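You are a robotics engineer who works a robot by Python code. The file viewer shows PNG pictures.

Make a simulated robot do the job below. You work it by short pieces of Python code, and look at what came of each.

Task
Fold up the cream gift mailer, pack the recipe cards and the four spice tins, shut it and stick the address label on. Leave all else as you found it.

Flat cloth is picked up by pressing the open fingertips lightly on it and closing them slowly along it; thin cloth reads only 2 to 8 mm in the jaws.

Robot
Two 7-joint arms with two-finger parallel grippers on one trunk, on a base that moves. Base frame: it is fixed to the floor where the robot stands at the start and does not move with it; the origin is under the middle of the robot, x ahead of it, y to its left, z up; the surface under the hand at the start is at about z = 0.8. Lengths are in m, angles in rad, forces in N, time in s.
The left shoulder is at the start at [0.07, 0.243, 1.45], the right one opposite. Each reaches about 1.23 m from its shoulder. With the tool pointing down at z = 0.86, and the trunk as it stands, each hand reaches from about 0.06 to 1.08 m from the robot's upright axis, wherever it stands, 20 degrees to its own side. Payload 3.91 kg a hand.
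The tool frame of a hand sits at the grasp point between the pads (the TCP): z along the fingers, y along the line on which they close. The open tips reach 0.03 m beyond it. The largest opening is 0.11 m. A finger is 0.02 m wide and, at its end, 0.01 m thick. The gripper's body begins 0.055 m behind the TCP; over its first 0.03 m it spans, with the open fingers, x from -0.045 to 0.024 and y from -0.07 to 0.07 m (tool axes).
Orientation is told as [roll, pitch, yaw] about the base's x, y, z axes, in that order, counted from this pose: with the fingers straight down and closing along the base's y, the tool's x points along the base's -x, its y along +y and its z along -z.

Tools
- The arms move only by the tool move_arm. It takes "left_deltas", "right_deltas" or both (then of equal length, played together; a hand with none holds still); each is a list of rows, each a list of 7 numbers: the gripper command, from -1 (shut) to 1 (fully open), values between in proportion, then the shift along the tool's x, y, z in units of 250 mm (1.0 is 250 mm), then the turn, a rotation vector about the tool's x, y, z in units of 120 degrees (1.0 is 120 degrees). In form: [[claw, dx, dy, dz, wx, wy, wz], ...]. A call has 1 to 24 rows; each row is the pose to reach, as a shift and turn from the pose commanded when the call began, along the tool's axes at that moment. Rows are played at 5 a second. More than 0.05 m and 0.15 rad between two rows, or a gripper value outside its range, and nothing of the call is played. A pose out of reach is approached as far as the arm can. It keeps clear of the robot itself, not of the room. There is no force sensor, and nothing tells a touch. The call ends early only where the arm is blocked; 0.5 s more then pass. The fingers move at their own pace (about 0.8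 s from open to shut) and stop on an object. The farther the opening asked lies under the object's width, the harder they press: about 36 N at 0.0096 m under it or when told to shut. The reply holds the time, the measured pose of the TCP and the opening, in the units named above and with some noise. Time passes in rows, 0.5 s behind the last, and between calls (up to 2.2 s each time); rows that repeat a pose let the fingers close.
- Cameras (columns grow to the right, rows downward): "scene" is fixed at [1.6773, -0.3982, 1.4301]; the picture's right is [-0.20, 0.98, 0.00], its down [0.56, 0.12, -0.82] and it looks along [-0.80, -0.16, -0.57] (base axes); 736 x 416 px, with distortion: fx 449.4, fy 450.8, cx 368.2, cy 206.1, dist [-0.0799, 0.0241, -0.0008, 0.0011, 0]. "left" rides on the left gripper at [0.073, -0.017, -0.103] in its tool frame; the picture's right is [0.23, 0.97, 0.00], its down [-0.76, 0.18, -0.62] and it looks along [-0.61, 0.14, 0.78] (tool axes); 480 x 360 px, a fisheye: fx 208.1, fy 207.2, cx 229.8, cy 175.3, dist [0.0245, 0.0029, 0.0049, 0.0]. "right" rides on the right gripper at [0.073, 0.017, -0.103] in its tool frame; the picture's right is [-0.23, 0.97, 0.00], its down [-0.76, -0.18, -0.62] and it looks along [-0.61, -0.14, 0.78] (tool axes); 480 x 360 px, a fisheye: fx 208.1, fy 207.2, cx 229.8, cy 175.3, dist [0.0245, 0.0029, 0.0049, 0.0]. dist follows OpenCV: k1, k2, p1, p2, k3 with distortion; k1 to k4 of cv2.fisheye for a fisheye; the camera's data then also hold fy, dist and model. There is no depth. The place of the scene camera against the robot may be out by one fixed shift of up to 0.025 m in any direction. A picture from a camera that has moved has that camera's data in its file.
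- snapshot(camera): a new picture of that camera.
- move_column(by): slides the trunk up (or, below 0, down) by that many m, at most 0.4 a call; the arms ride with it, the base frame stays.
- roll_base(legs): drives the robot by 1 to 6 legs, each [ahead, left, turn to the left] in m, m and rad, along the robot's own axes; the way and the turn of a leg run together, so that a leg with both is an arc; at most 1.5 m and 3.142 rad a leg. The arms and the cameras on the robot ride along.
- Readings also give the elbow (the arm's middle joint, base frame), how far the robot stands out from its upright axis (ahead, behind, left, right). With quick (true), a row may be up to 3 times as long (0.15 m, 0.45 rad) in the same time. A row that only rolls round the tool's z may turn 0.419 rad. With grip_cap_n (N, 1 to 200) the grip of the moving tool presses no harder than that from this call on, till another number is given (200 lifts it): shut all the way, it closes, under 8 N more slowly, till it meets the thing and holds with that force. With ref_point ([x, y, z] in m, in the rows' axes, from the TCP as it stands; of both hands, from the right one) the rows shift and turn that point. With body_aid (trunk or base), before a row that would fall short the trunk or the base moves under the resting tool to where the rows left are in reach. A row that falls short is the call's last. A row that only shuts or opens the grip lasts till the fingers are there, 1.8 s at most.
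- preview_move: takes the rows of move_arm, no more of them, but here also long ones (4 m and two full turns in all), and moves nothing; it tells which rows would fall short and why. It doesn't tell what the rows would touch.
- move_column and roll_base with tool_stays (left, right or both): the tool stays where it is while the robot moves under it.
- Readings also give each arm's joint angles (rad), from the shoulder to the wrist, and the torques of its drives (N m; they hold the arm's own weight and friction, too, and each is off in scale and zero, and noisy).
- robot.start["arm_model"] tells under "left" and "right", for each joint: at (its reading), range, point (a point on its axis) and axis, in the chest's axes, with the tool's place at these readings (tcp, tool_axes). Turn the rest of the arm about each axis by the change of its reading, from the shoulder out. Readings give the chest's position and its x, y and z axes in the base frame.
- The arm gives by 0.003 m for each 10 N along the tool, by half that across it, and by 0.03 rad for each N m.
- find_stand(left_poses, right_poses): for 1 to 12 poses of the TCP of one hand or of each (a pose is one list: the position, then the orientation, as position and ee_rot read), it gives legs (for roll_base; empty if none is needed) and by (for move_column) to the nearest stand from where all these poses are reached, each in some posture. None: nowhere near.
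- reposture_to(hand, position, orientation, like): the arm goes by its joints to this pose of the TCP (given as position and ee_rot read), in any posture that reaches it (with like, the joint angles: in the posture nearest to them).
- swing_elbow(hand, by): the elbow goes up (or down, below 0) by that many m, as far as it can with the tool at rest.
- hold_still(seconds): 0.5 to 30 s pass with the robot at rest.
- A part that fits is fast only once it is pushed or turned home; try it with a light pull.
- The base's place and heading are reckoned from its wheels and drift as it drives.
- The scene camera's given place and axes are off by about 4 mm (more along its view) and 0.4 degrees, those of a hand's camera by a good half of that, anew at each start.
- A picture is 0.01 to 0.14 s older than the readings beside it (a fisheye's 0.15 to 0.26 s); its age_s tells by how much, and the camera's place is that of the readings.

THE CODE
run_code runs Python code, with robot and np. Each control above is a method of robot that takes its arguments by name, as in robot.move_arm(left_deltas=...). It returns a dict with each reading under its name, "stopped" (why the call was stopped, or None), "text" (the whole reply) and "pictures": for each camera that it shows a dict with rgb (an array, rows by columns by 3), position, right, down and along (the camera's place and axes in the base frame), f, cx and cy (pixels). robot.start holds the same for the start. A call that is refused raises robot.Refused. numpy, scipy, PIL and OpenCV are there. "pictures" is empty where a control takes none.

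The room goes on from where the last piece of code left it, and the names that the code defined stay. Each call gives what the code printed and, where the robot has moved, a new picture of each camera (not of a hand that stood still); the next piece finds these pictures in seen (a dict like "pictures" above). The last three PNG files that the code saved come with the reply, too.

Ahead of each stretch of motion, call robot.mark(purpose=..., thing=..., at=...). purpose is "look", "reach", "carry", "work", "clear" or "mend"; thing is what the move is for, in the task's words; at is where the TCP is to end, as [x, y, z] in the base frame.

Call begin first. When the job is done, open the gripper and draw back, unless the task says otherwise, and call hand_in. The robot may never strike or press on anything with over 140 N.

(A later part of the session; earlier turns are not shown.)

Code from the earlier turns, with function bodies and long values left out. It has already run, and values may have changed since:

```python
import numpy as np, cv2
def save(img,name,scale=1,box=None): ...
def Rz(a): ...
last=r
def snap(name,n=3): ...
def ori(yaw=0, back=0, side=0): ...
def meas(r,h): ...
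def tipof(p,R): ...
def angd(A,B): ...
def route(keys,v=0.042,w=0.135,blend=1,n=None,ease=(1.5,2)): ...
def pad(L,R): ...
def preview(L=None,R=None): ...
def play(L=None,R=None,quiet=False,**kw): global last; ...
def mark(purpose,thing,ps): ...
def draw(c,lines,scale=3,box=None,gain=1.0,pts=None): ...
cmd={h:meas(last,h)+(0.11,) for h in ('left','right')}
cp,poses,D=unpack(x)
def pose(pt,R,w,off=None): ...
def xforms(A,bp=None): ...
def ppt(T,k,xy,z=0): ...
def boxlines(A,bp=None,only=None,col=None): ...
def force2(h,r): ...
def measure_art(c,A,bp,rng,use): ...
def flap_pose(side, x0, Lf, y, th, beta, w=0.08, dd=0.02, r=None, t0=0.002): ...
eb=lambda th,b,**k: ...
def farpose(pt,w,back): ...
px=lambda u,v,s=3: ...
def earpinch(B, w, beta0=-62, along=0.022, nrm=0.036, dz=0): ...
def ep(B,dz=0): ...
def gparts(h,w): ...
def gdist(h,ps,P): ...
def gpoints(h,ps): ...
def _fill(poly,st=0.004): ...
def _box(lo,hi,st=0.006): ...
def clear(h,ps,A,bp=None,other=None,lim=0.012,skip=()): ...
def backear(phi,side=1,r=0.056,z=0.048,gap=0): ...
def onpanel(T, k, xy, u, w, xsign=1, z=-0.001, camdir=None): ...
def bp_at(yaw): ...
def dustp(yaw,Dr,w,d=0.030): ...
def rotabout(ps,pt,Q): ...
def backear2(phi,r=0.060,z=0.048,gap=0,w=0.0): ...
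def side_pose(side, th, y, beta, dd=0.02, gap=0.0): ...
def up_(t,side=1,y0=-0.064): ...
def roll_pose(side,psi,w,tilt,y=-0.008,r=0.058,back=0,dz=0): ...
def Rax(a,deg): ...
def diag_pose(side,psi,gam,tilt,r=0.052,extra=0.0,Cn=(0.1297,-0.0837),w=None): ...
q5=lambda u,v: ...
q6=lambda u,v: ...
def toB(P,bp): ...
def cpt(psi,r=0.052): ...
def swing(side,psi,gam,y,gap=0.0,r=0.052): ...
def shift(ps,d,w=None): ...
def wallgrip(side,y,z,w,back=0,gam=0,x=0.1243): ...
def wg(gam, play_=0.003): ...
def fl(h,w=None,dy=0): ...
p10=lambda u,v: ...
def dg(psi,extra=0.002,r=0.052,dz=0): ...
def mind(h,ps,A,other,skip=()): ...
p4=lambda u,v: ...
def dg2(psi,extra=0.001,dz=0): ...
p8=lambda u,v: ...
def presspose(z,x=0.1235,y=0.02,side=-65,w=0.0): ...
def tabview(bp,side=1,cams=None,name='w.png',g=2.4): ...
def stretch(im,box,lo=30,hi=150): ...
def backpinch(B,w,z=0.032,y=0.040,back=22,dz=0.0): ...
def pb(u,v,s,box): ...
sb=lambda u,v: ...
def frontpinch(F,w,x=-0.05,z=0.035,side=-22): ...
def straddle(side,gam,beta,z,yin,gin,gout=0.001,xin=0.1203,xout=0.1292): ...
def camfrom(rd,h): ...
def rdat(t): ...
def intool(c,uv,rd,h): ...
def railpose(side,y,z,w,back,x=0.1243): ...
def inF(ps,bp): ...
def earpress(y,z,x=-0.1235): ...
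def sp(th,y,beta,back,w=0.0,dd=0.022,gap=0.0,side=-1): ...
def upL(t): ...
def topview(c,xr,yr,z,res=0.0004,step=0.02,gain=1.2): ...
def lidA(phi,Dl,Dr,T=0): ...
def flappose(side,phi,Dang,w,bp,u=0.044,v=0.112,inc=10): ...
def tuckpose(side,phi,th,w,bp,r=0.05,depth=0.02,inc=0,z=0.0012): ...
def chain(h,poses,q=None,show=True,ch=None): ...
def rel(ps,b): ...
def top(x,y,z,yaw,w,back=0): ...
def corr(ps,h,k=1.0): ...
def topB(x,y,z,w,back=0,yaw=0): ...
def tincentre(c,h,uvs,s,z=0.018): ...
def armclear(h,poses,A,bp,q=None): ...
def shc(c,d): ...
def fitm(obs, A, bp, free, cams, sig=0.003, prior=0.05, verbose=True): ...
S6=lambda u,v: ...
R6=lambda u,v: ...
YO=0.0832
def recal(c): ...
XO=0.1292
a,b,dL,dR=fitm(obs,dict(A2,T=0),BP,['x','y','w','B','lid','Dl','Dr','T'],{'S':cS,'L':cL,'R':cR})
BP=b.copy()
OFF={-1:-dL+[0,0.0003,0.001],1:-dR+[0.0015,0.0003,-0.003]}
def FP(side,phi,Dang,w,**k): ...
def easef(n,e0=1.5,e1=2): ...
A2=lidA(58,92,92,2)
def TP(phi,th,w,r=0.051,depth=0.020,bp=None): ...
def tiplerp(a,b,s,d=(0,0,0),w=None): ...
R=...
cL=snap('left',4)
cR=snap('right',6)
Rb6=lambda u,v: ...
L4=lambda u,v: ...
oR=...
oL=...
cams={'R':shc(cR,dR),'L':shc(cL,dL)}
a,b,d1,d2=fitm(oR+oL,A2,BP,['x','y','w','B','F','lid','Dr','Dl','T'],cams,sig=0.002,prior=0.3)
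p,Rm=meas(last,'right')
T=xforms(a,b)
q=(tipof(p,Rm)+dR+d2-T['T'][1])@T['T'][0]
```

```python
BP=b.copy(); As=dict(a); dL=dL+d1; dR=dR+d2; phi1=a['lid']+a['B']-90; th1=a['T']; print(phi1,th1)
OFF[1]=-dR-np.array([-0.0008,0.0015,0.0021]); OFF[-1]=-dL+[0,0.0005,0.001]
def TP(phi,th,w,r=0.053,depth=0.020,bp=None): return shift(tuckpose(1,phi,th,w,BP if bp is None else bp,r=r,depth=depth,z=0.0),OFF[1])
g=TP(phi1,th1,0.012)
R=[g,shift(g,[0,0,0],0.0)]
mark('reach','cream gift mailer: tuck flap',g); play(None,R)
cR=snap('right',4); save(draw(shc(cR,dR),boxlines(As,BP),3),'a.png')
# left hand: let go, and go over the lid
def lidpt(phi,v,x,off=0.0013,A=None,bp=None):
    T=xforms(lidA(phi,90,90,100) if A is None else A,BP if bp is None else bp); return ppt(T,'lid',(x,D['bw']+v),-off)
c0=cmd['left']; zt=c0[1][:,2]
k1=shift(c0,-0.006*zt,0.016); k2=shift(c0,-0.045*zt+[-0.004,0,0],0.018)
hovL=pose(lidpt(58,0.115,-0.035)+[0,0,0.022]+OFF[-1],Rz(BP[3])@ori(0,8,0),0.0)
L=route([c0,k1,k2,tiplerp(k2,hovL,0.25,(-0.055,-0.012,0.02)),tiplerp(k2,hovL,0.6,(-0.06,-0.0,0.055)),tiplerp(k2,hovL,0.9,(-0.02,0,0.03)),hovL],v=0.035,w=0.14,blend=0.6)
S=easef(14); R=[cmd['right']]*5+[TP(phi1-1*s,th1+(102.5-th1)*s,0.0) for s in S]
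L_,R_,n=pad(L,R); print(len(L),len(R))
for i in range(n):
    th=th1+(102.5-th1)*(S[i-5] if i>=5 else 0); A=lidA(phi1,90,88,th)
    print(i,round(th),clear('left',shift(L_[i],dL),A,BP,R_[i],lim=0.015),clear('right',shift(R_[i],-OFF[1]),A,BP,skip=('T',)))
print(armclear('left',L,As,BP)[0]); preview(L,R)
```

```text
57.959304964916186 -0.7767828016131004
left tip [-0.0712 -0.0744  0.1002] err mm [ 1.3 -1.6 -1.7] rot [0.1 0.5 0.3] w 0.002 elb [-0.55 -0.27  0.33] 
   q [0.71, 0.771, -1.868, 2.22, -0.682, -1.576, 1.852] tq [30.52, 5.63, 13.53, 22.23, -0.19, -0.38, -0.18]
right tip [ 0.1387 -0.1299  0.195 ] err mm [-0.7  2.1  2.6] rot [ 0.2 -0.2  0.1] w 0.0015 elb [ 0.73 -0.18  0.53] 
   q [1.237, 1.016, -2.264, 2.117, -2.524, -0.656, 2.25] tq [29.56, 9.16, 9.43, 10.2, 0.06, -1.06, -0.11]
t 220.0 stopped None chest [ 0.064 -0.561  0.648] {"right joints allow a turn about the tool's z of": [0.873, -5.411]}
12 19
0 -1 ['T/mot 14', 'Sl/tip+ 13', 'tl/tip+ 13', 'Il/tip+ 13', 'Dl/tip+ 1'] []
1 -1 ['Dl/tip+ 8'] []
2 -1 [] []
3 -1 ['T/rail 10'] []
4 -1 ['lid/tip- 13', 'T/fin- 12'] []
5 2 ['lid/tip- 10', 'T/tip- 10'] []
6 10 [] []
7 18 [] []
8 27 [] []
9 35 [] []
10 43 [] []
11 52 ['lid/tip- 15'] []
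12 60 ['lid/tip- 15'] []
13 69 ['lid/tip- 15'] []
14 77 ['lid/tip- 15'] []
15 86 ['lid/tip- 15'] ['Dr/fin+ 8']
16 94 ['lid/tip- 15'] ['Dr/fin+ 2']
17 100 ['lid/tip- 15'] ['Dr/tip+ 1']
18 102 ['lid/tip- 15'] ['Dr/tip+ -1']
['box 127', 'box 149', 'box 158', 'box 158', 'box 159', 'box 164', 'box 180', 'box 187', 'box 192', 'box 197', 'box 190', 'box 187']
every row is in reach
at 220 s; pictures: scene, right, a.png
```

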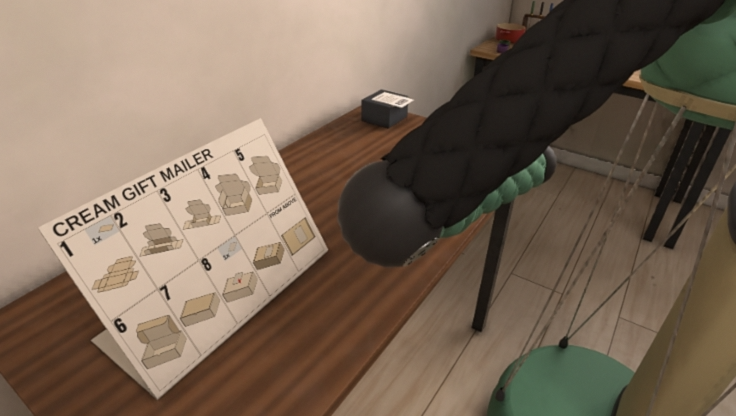

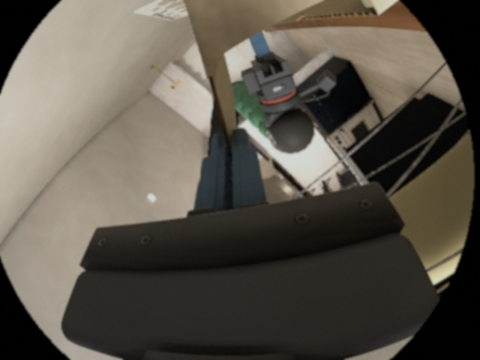

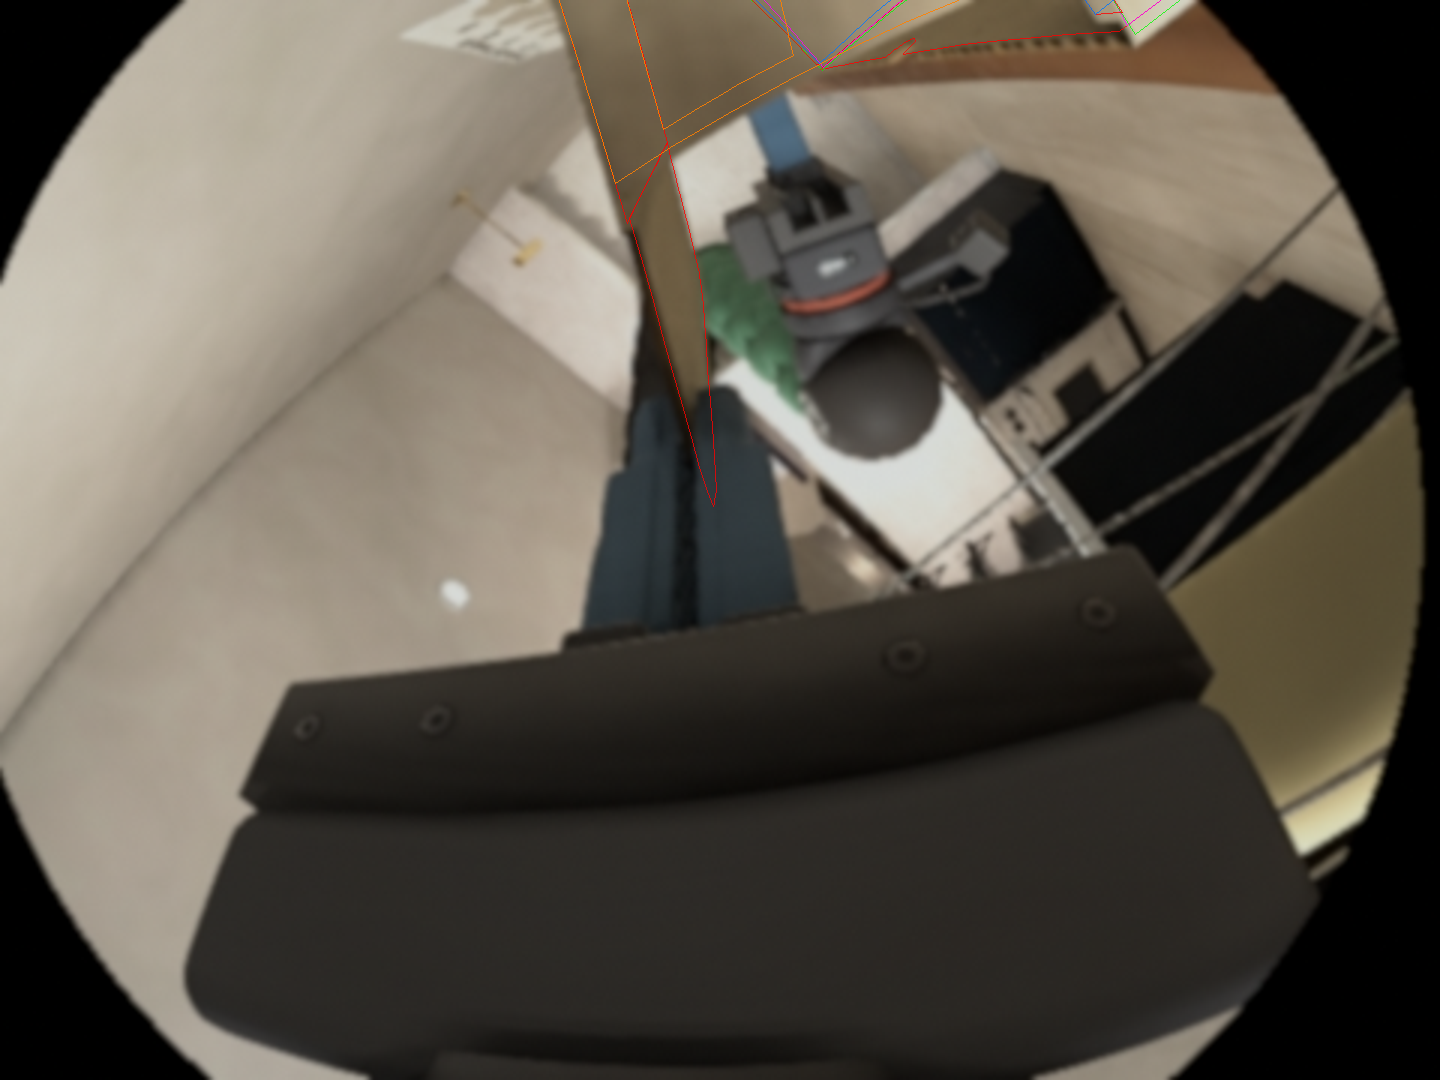

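```python
L=route([c0,k1,k2,tiplerp(k2,hovL,0.2,(-0.062,-0.014,0.008)),tiplerp(k2,hovL,0.55,(-0.072,-0.0,0.055)),tiplerp(k2,hovL,0.9,(-0.02,0,0.03)),hovL],v=0.035,w=0.14,blend=0.6)
R=[cmd['right']]*4+[TP(phi1-1*s,th1+(103-th1)*s,0.0,r=0.052) for s in S]
L_,R_,n=pad(L,R)
for i in range(9):
    th=th1+(103-th1)*(S[i-4] if i>=4 else 0); print(i,round(th),clear('left',shift(L_[i],dL),lidA(phi1,90,88,th),BP,R_[i],lim=0.02))
print(max(angd(a[1],b[1]) for a,b in zip(R[:-1],R[1:])))
mark('work','cream gift mailer: fold the tuck flap',R[-1]); play(L,R)
print(force2('left',last),force2('right',last))
A2=lidA(phi1-1,88,88,103)
cL=snap('left',6); cR=snap('right',6); cS=snap('scene',4)
save(draw(shc(cL,dL),boxlines(A2,BP),3),'a.png'); save(draw(shc(cR,dR),boxlines(A2,BP),3),'b.png'); save(cL['rgb']*1.2,'c.png',5,(60,20,360,200))
```

```text
0 -1 ['T/mot 14', 'eFl/tip+ 16', 'Sl/tip+ 13', 'tl/tip+ 13', 'Il/tip+ 13', 'Dl/tip+ 1']
1 -1 ['T/mot 19', 'Dl/tip+ 8']
2 -1 ['T/mot 20', 'Dl/tip- 16']
3 -1 ['T/rail 15']
4 2 ['T/rail 12']
5 10 ['lid/tip- 18']
6 18 []
7 27 []
8 35 []
0.14643207884914408
left tip [ 0.006  -0.0539  0.1628] err mm [ 0.6 -1.4 -3.5] rot [0.4 0.3 0.3] w 0.0002 elb [-0.49 -0.14  0.4 ] 
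   q [0.991, 0.635, -1.573, 2.222, 0.838, -1.581, 1.56] tq [46.14, 0.42, 19.93, 17.86, 0.19, -0.51, -0.3]
right tip [ 0.1392 -0.1048  0.1186] err mm [ 0.4 -0.9  1.3] rot [-0.2  0.   0.2] w 0.0015 elb [ 0.71 -0.19  0.46] 
   q [1.037, 0.963, -2.098, 1.934, -2.656, -0.712, 0.56] tq [29.63, 13.09, 9.47, 9.72, -0.03, -0.58, -0.22]
t 224.6 stopped None chest [ 0.064 -0.558  0.65 ] {"left joints allow a turn about the tool's z of": [5.061, -2.094], "right joints allow a turn about the tool's z of": [2.618, -3.665]}
[ 0.3 -0.  -3.8] [0.9 0.2 0.4]
at 225 s; pictures: scene, right, left, a.png, b.png, c.png
```

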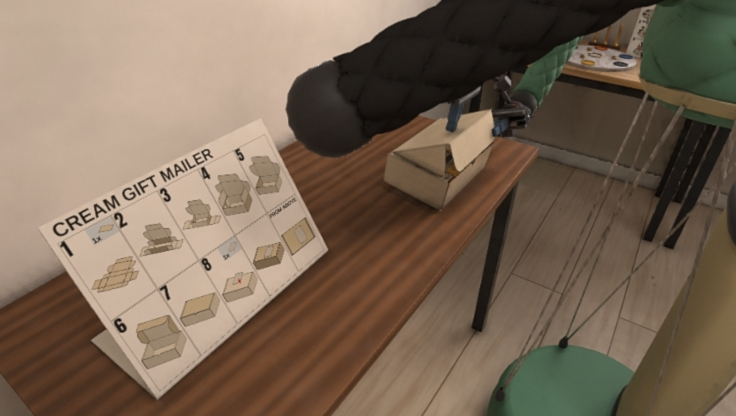

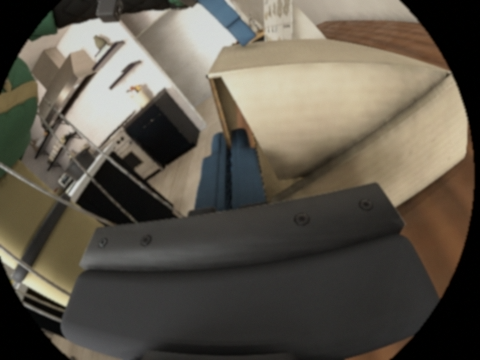

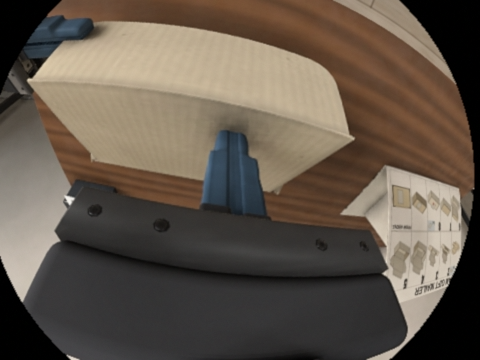

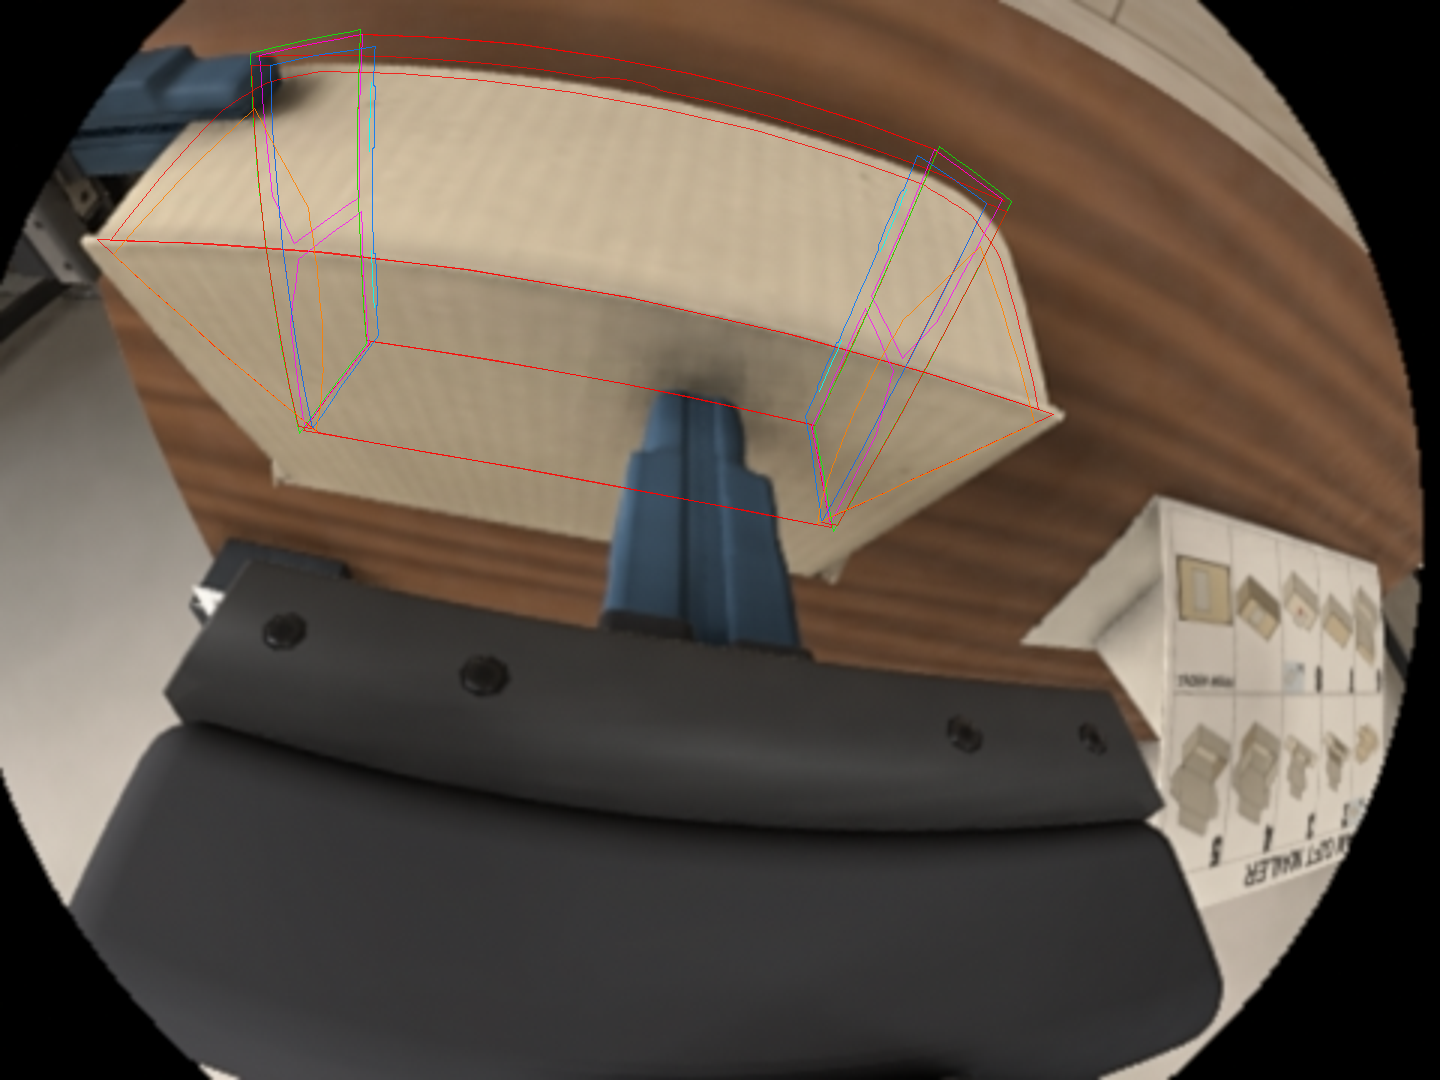

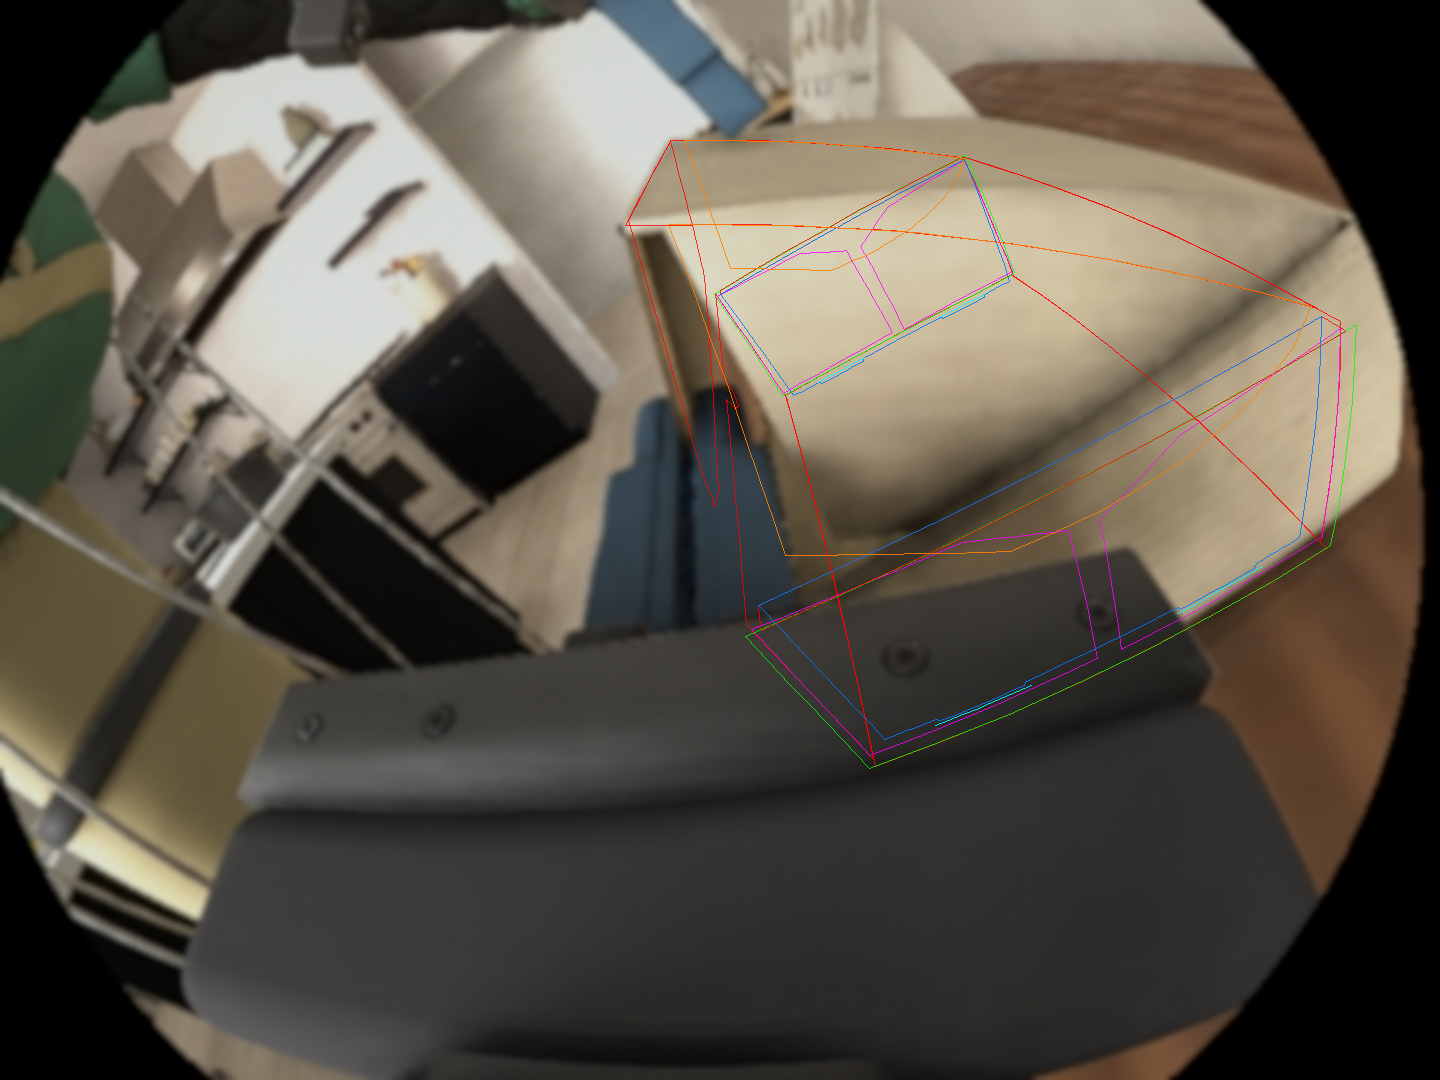

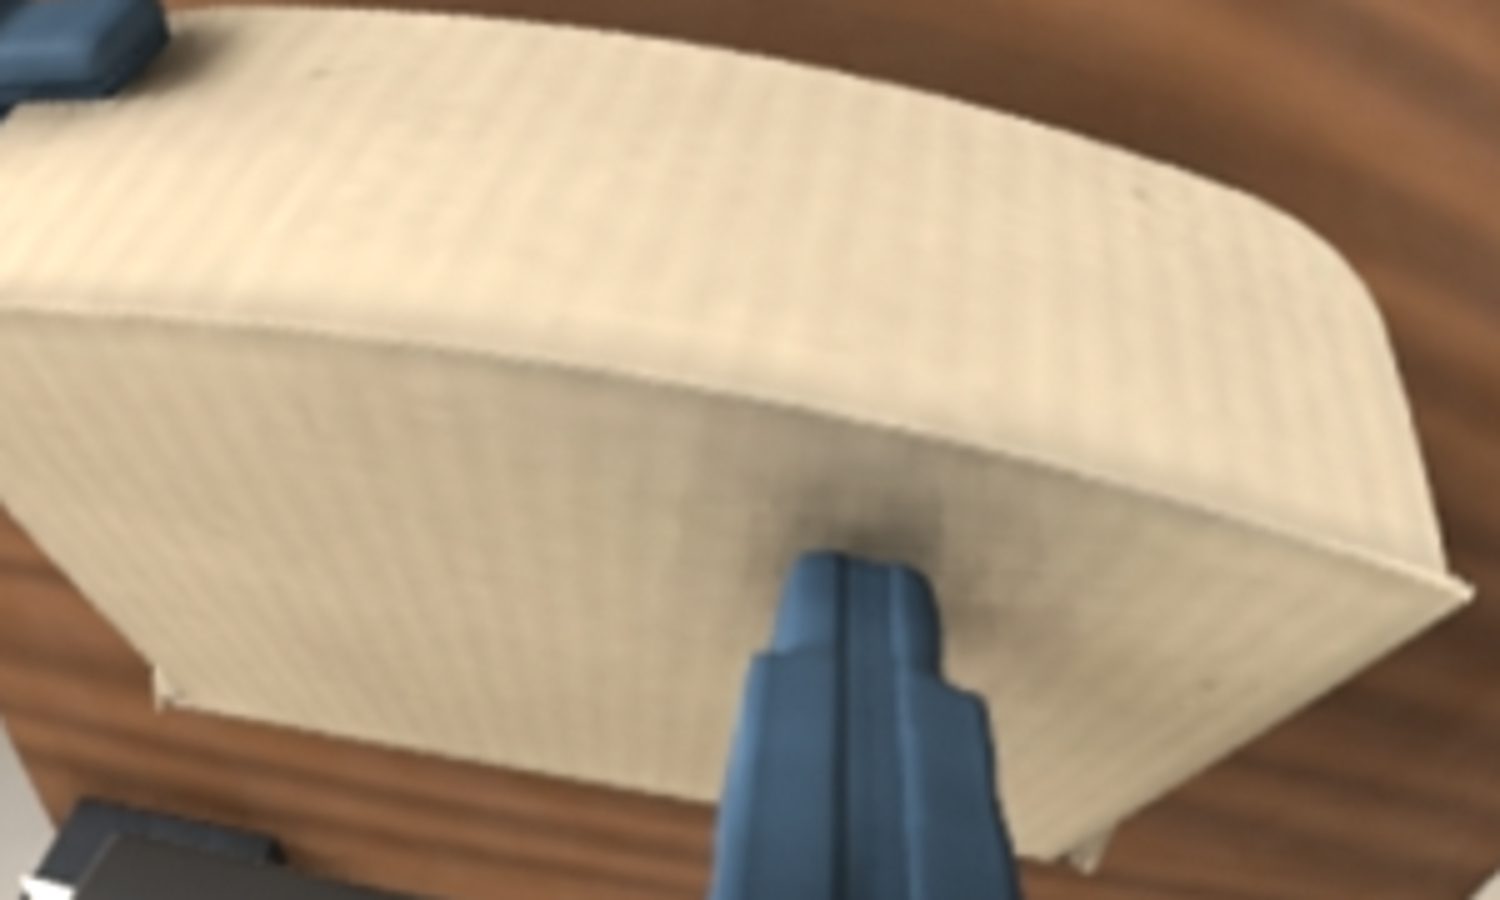

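```python
save(cS['rgb']*1.2,'a.png',7,(370,85,540,220))
oL=[('L','lid',(0.118,0.3225,-0.0013),px(82,238)),('L','lid',(-0.118,0.3225,-0.0013),px(1064,414)),('L','B',(0.1265,0.162,-0.0013),px(274,484)),('L','B',(-0.1265,0.162,-0.0013),px(836,582)),
    ('L','T',((-0.09,0.397,-0.0013),(0.09,0.397,-0.0013)),px(450,68)),('L','T',((-0.09,0.397,-0.0013),(0.09,0.397,-0.0013)),px(850,146))]
oR=[('R','lid',(0.118,0.3225,-0.0013),px(620,229)),('R','Dr',(0.189,0.29),px(833,537)),('R','Dr',(0.117,0.314),px(662,228)),('R','B',(0.1265,0.162,-0.0013),px(1352,218)),('R','floor',(XO,YO,-0.002),px(1398,468)),
    ('R','floor',((XO,YO,-0.002),(XO,-YO,-0.002)),px(1190,620))]
A3=dict(A2,rx=12,T=90); b3=BP+[0,0.025,0.017,0]
a,b,d1,d2=fitm(oL+oR,A3,b3,['x','y','z','w','rx','lid','T','B'],{'R':shc(cR,dR),'L':shc(cL,dL)},sig=0.0015,prior=0.1)
save(draw(cS,boxlines(a,b),7,(370,85,540,220)),'b.png'); save(draw(shc(cR,dR+d2),boxlines(a,b),3),'c.png')
T=xforms(a,b); p,Rm=meas(last,'right'); q=(tipof(p,Rm)+dR+d2-T['T'][1])@T['T'][0]; print('tip in tuck',q,'r',q[1]-D['ly'],'axes',(T['T'][0].T@Rm).round(3))
print('tuck hinge',ppt(T,'lid',[(-0.1,D['ly']),(0.1,D['ly'])]),ppt(xforms(A2,BP),'lid',[(-0.1,D['ly']),(0.1,D['ly'])]),'front bottom',ppt(T,'floor',[(-0.1,-D['fy']),(0.1,-D['fy'])]))
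```

```text
res [-0.  -0.1  0.3 -0.2  2.6  0.1 -2.   0.2 -0.3  0.3 -1.7  0.4 -0.3  0.1  1.2 -0.5  5.6  0.5 -1.2 -2.7 -0.1] 
 [ 0.044  -0.0093  0.0085  0.0218] {'rx': 12.4, 'lid': 55.1, 'T': 93.3, 'B': 88.7} dL [-0.0013 -0.0001 -0.0014] dR [0.0013 0.0001 0.0015]
tip in tuck [ 0.0952  0.3729 -0.0007] r 0.05173728288774343 axes [[ 0.    -0.001 -1.   ]
 [-1.    -0.005 -0.   ]
 [-0.005  1.    -0.001]]
tuck hinge [[-0.0542 -0.0933  0.1696]
 [ 0.1458 -0.0889  0.1696]] [[-0.0538 -0.0911  0.1695]
 [ 0.1462 -0.0874  0.1695]] front bottom [[-0.0542 -0.0908 -0.009 ]
 [ 0.1457 -0.0864 -0.009 ]]
at 225 s; pictures: a.png, b.png, c.png
```

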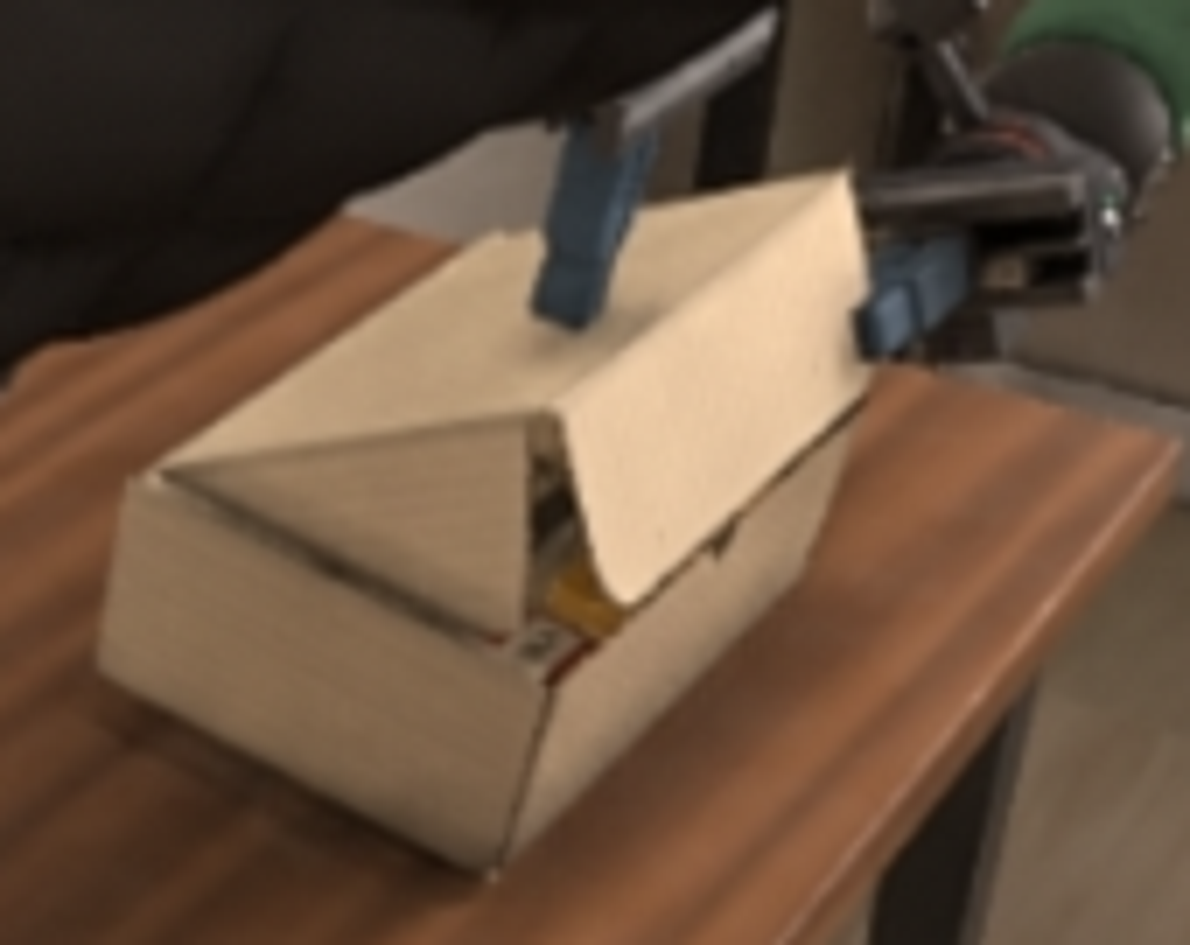

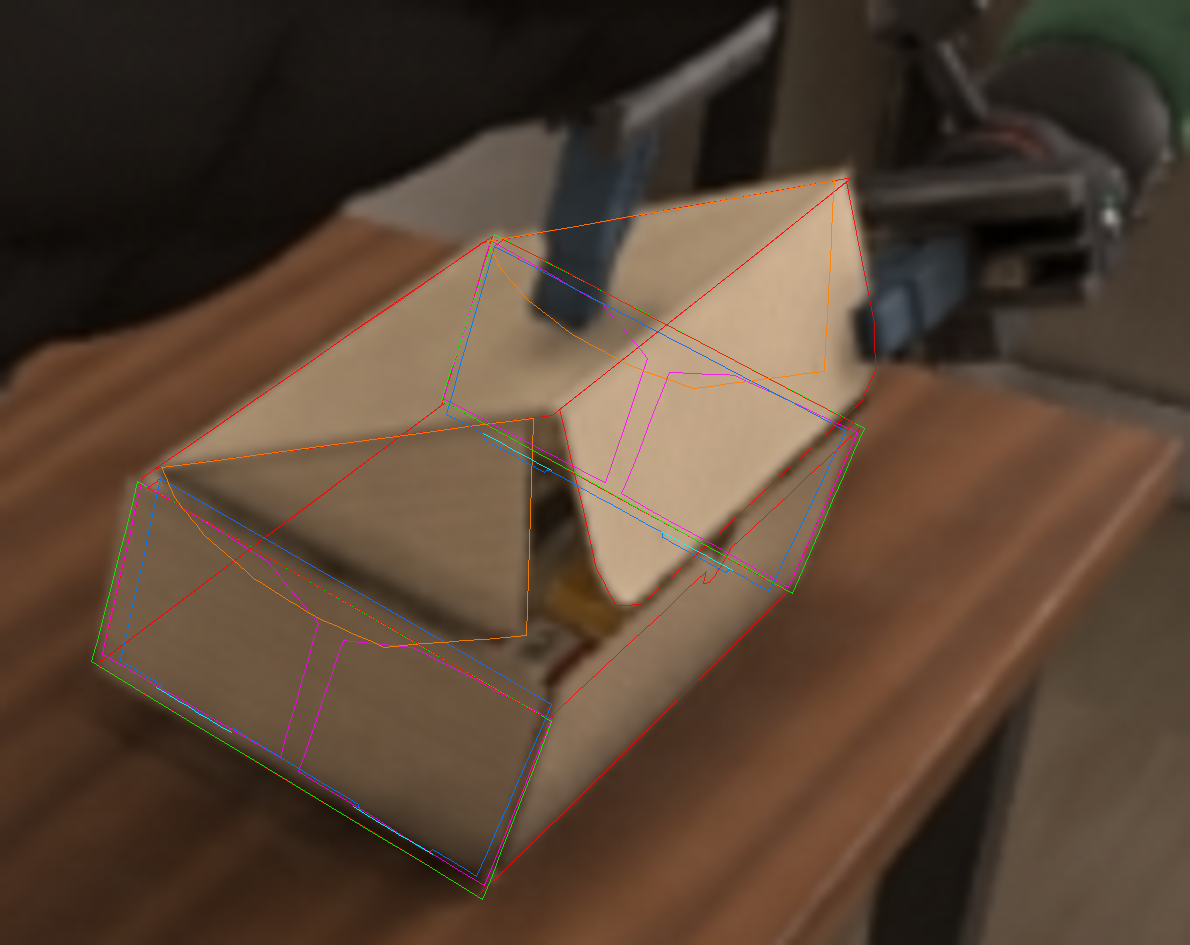

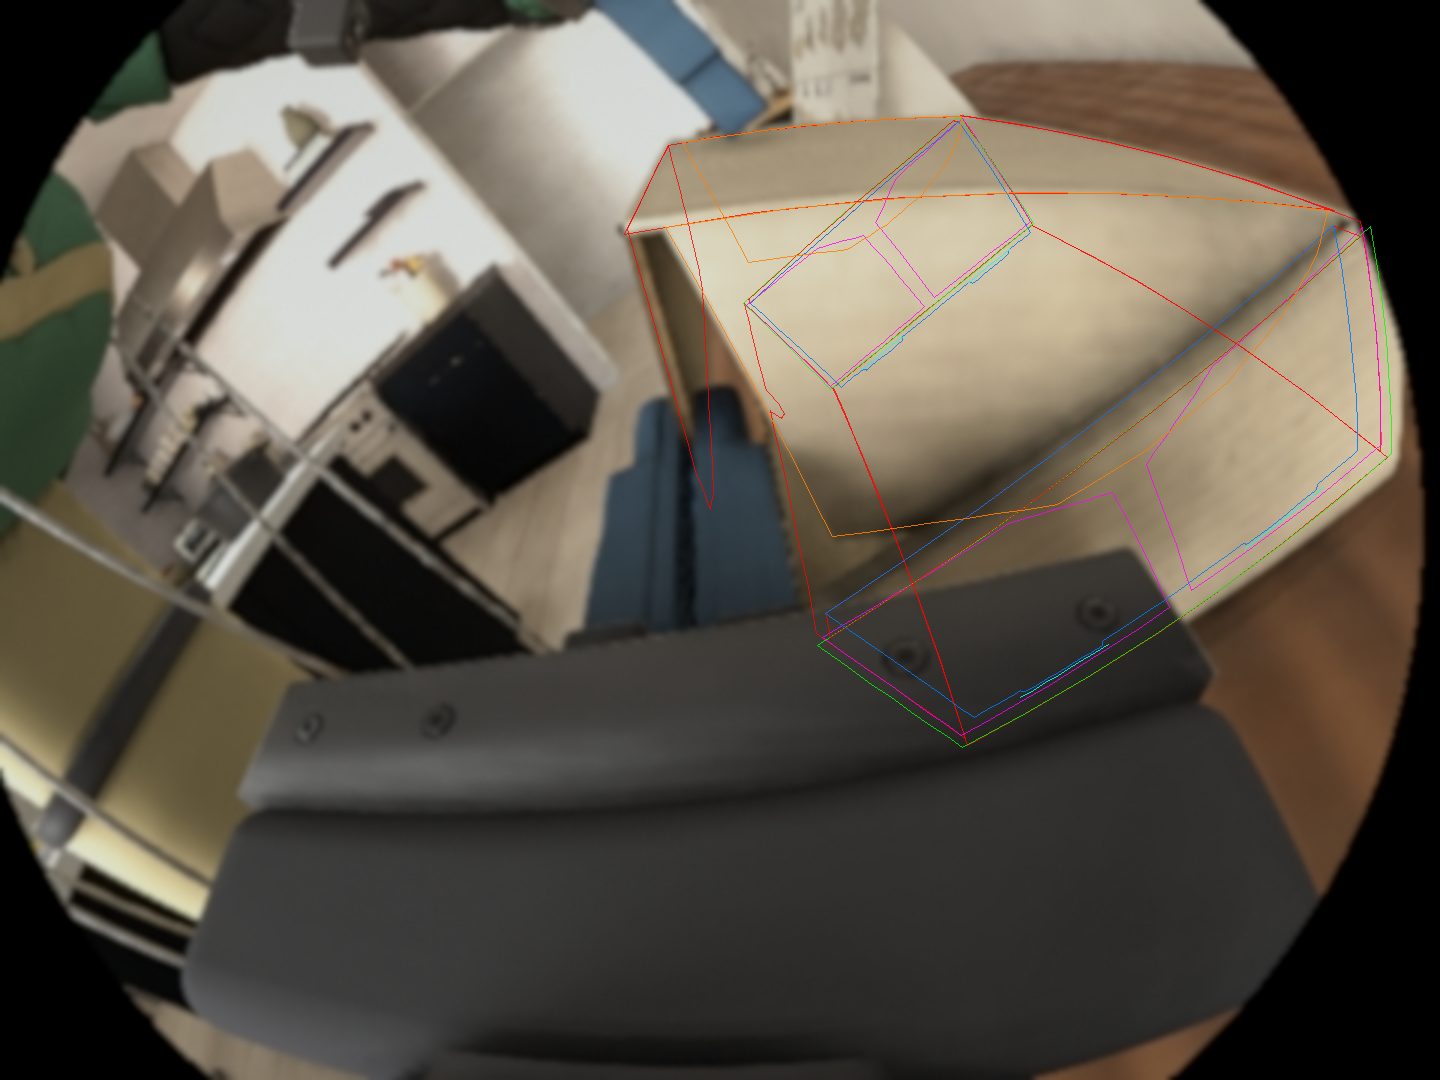

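```python
def LP(phi,v=0.08,x=-0.03,d=0.0,back=8,bp=None,A=None):
    bp=BP if bp is None else bp
    return pose(lidpt(phi,v,x,0.0013-d,A=A,bp=bp)+OFF[-1],Rz(bp[3])@ori(0,back,0),0.0,(0.01,0,0.028))
e=LP(phi1-1,d=0.001); m=shift(e,[0,-0.006,0.022])
L=route([cmd['left'],m,e],n=5,blend=0.5,ease=(1.5,2.5))
print([toB(tipof(p[0],p[1]),BP).round(3) for p in L])
mark('mend','cream gift mailer: press the lid so that the box sits flat',e); play(L)
print(force2('left',last),force2('right',last))
cL=snap('left',6); cR=snap('right',6); cS=snap('scene',8)
save(draw(shc(cL,dL),boxlines(A2,BP),3),'a.png'); save(draw(shc(cR,dR),boxlines(A2,BP),3),'b.png'); save(cS['rgb']*1.2,'c.png',7,(370,85,540,220))
```

```text
[array([[-0.039, -0.01 ,  0.161]]), array([[-0.037,  0.006,  0.153]]), array([[-0.035,  0.019,  0.141]]), array([[-0.035,  0.023,  0.129]]), array([[-0.035,  0.024,  0.126]])]
left tip [ 0.0117 -0.0135  0.1318] err mm [ 2.  -0.8  4.3] rot [-0.   0.3  0.3] w 0.0002 elb [-0.48 -0.14  0.39] 
   q [0.979, 0.613, -1.564, 2.105, 0.836, -1.522, 1.487] tq [36.61, 1.79, 12.0, 9.33, 0.58, -0.53, -0.27]
right tip [ 0.1397 -0.1054  0.118 ] err mm [ 0.9 -1.8  1.2] rot [-0.6 -1.1 -0.3] w 0.0016 elb [ 0.71 -0.19  0.47] 
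   q [1.035, 0.965, -2.096, 1.939, -2.648, -0.688, 0.56] tq [34.95, 12.24, 13.71, 14.13, -0.03, -3.3, -0.33]
t 226.0 stopped None chest [ 0.065 -0.561  0.651] {"left joints allow a turn about the tool's z of": [5.061, -2.618]}
[-0.9 -2.8 22.5] [  0.    0.1 -11.7]
at 226 s; pictures: scene, right, left, a.png, b.png, c.png
```

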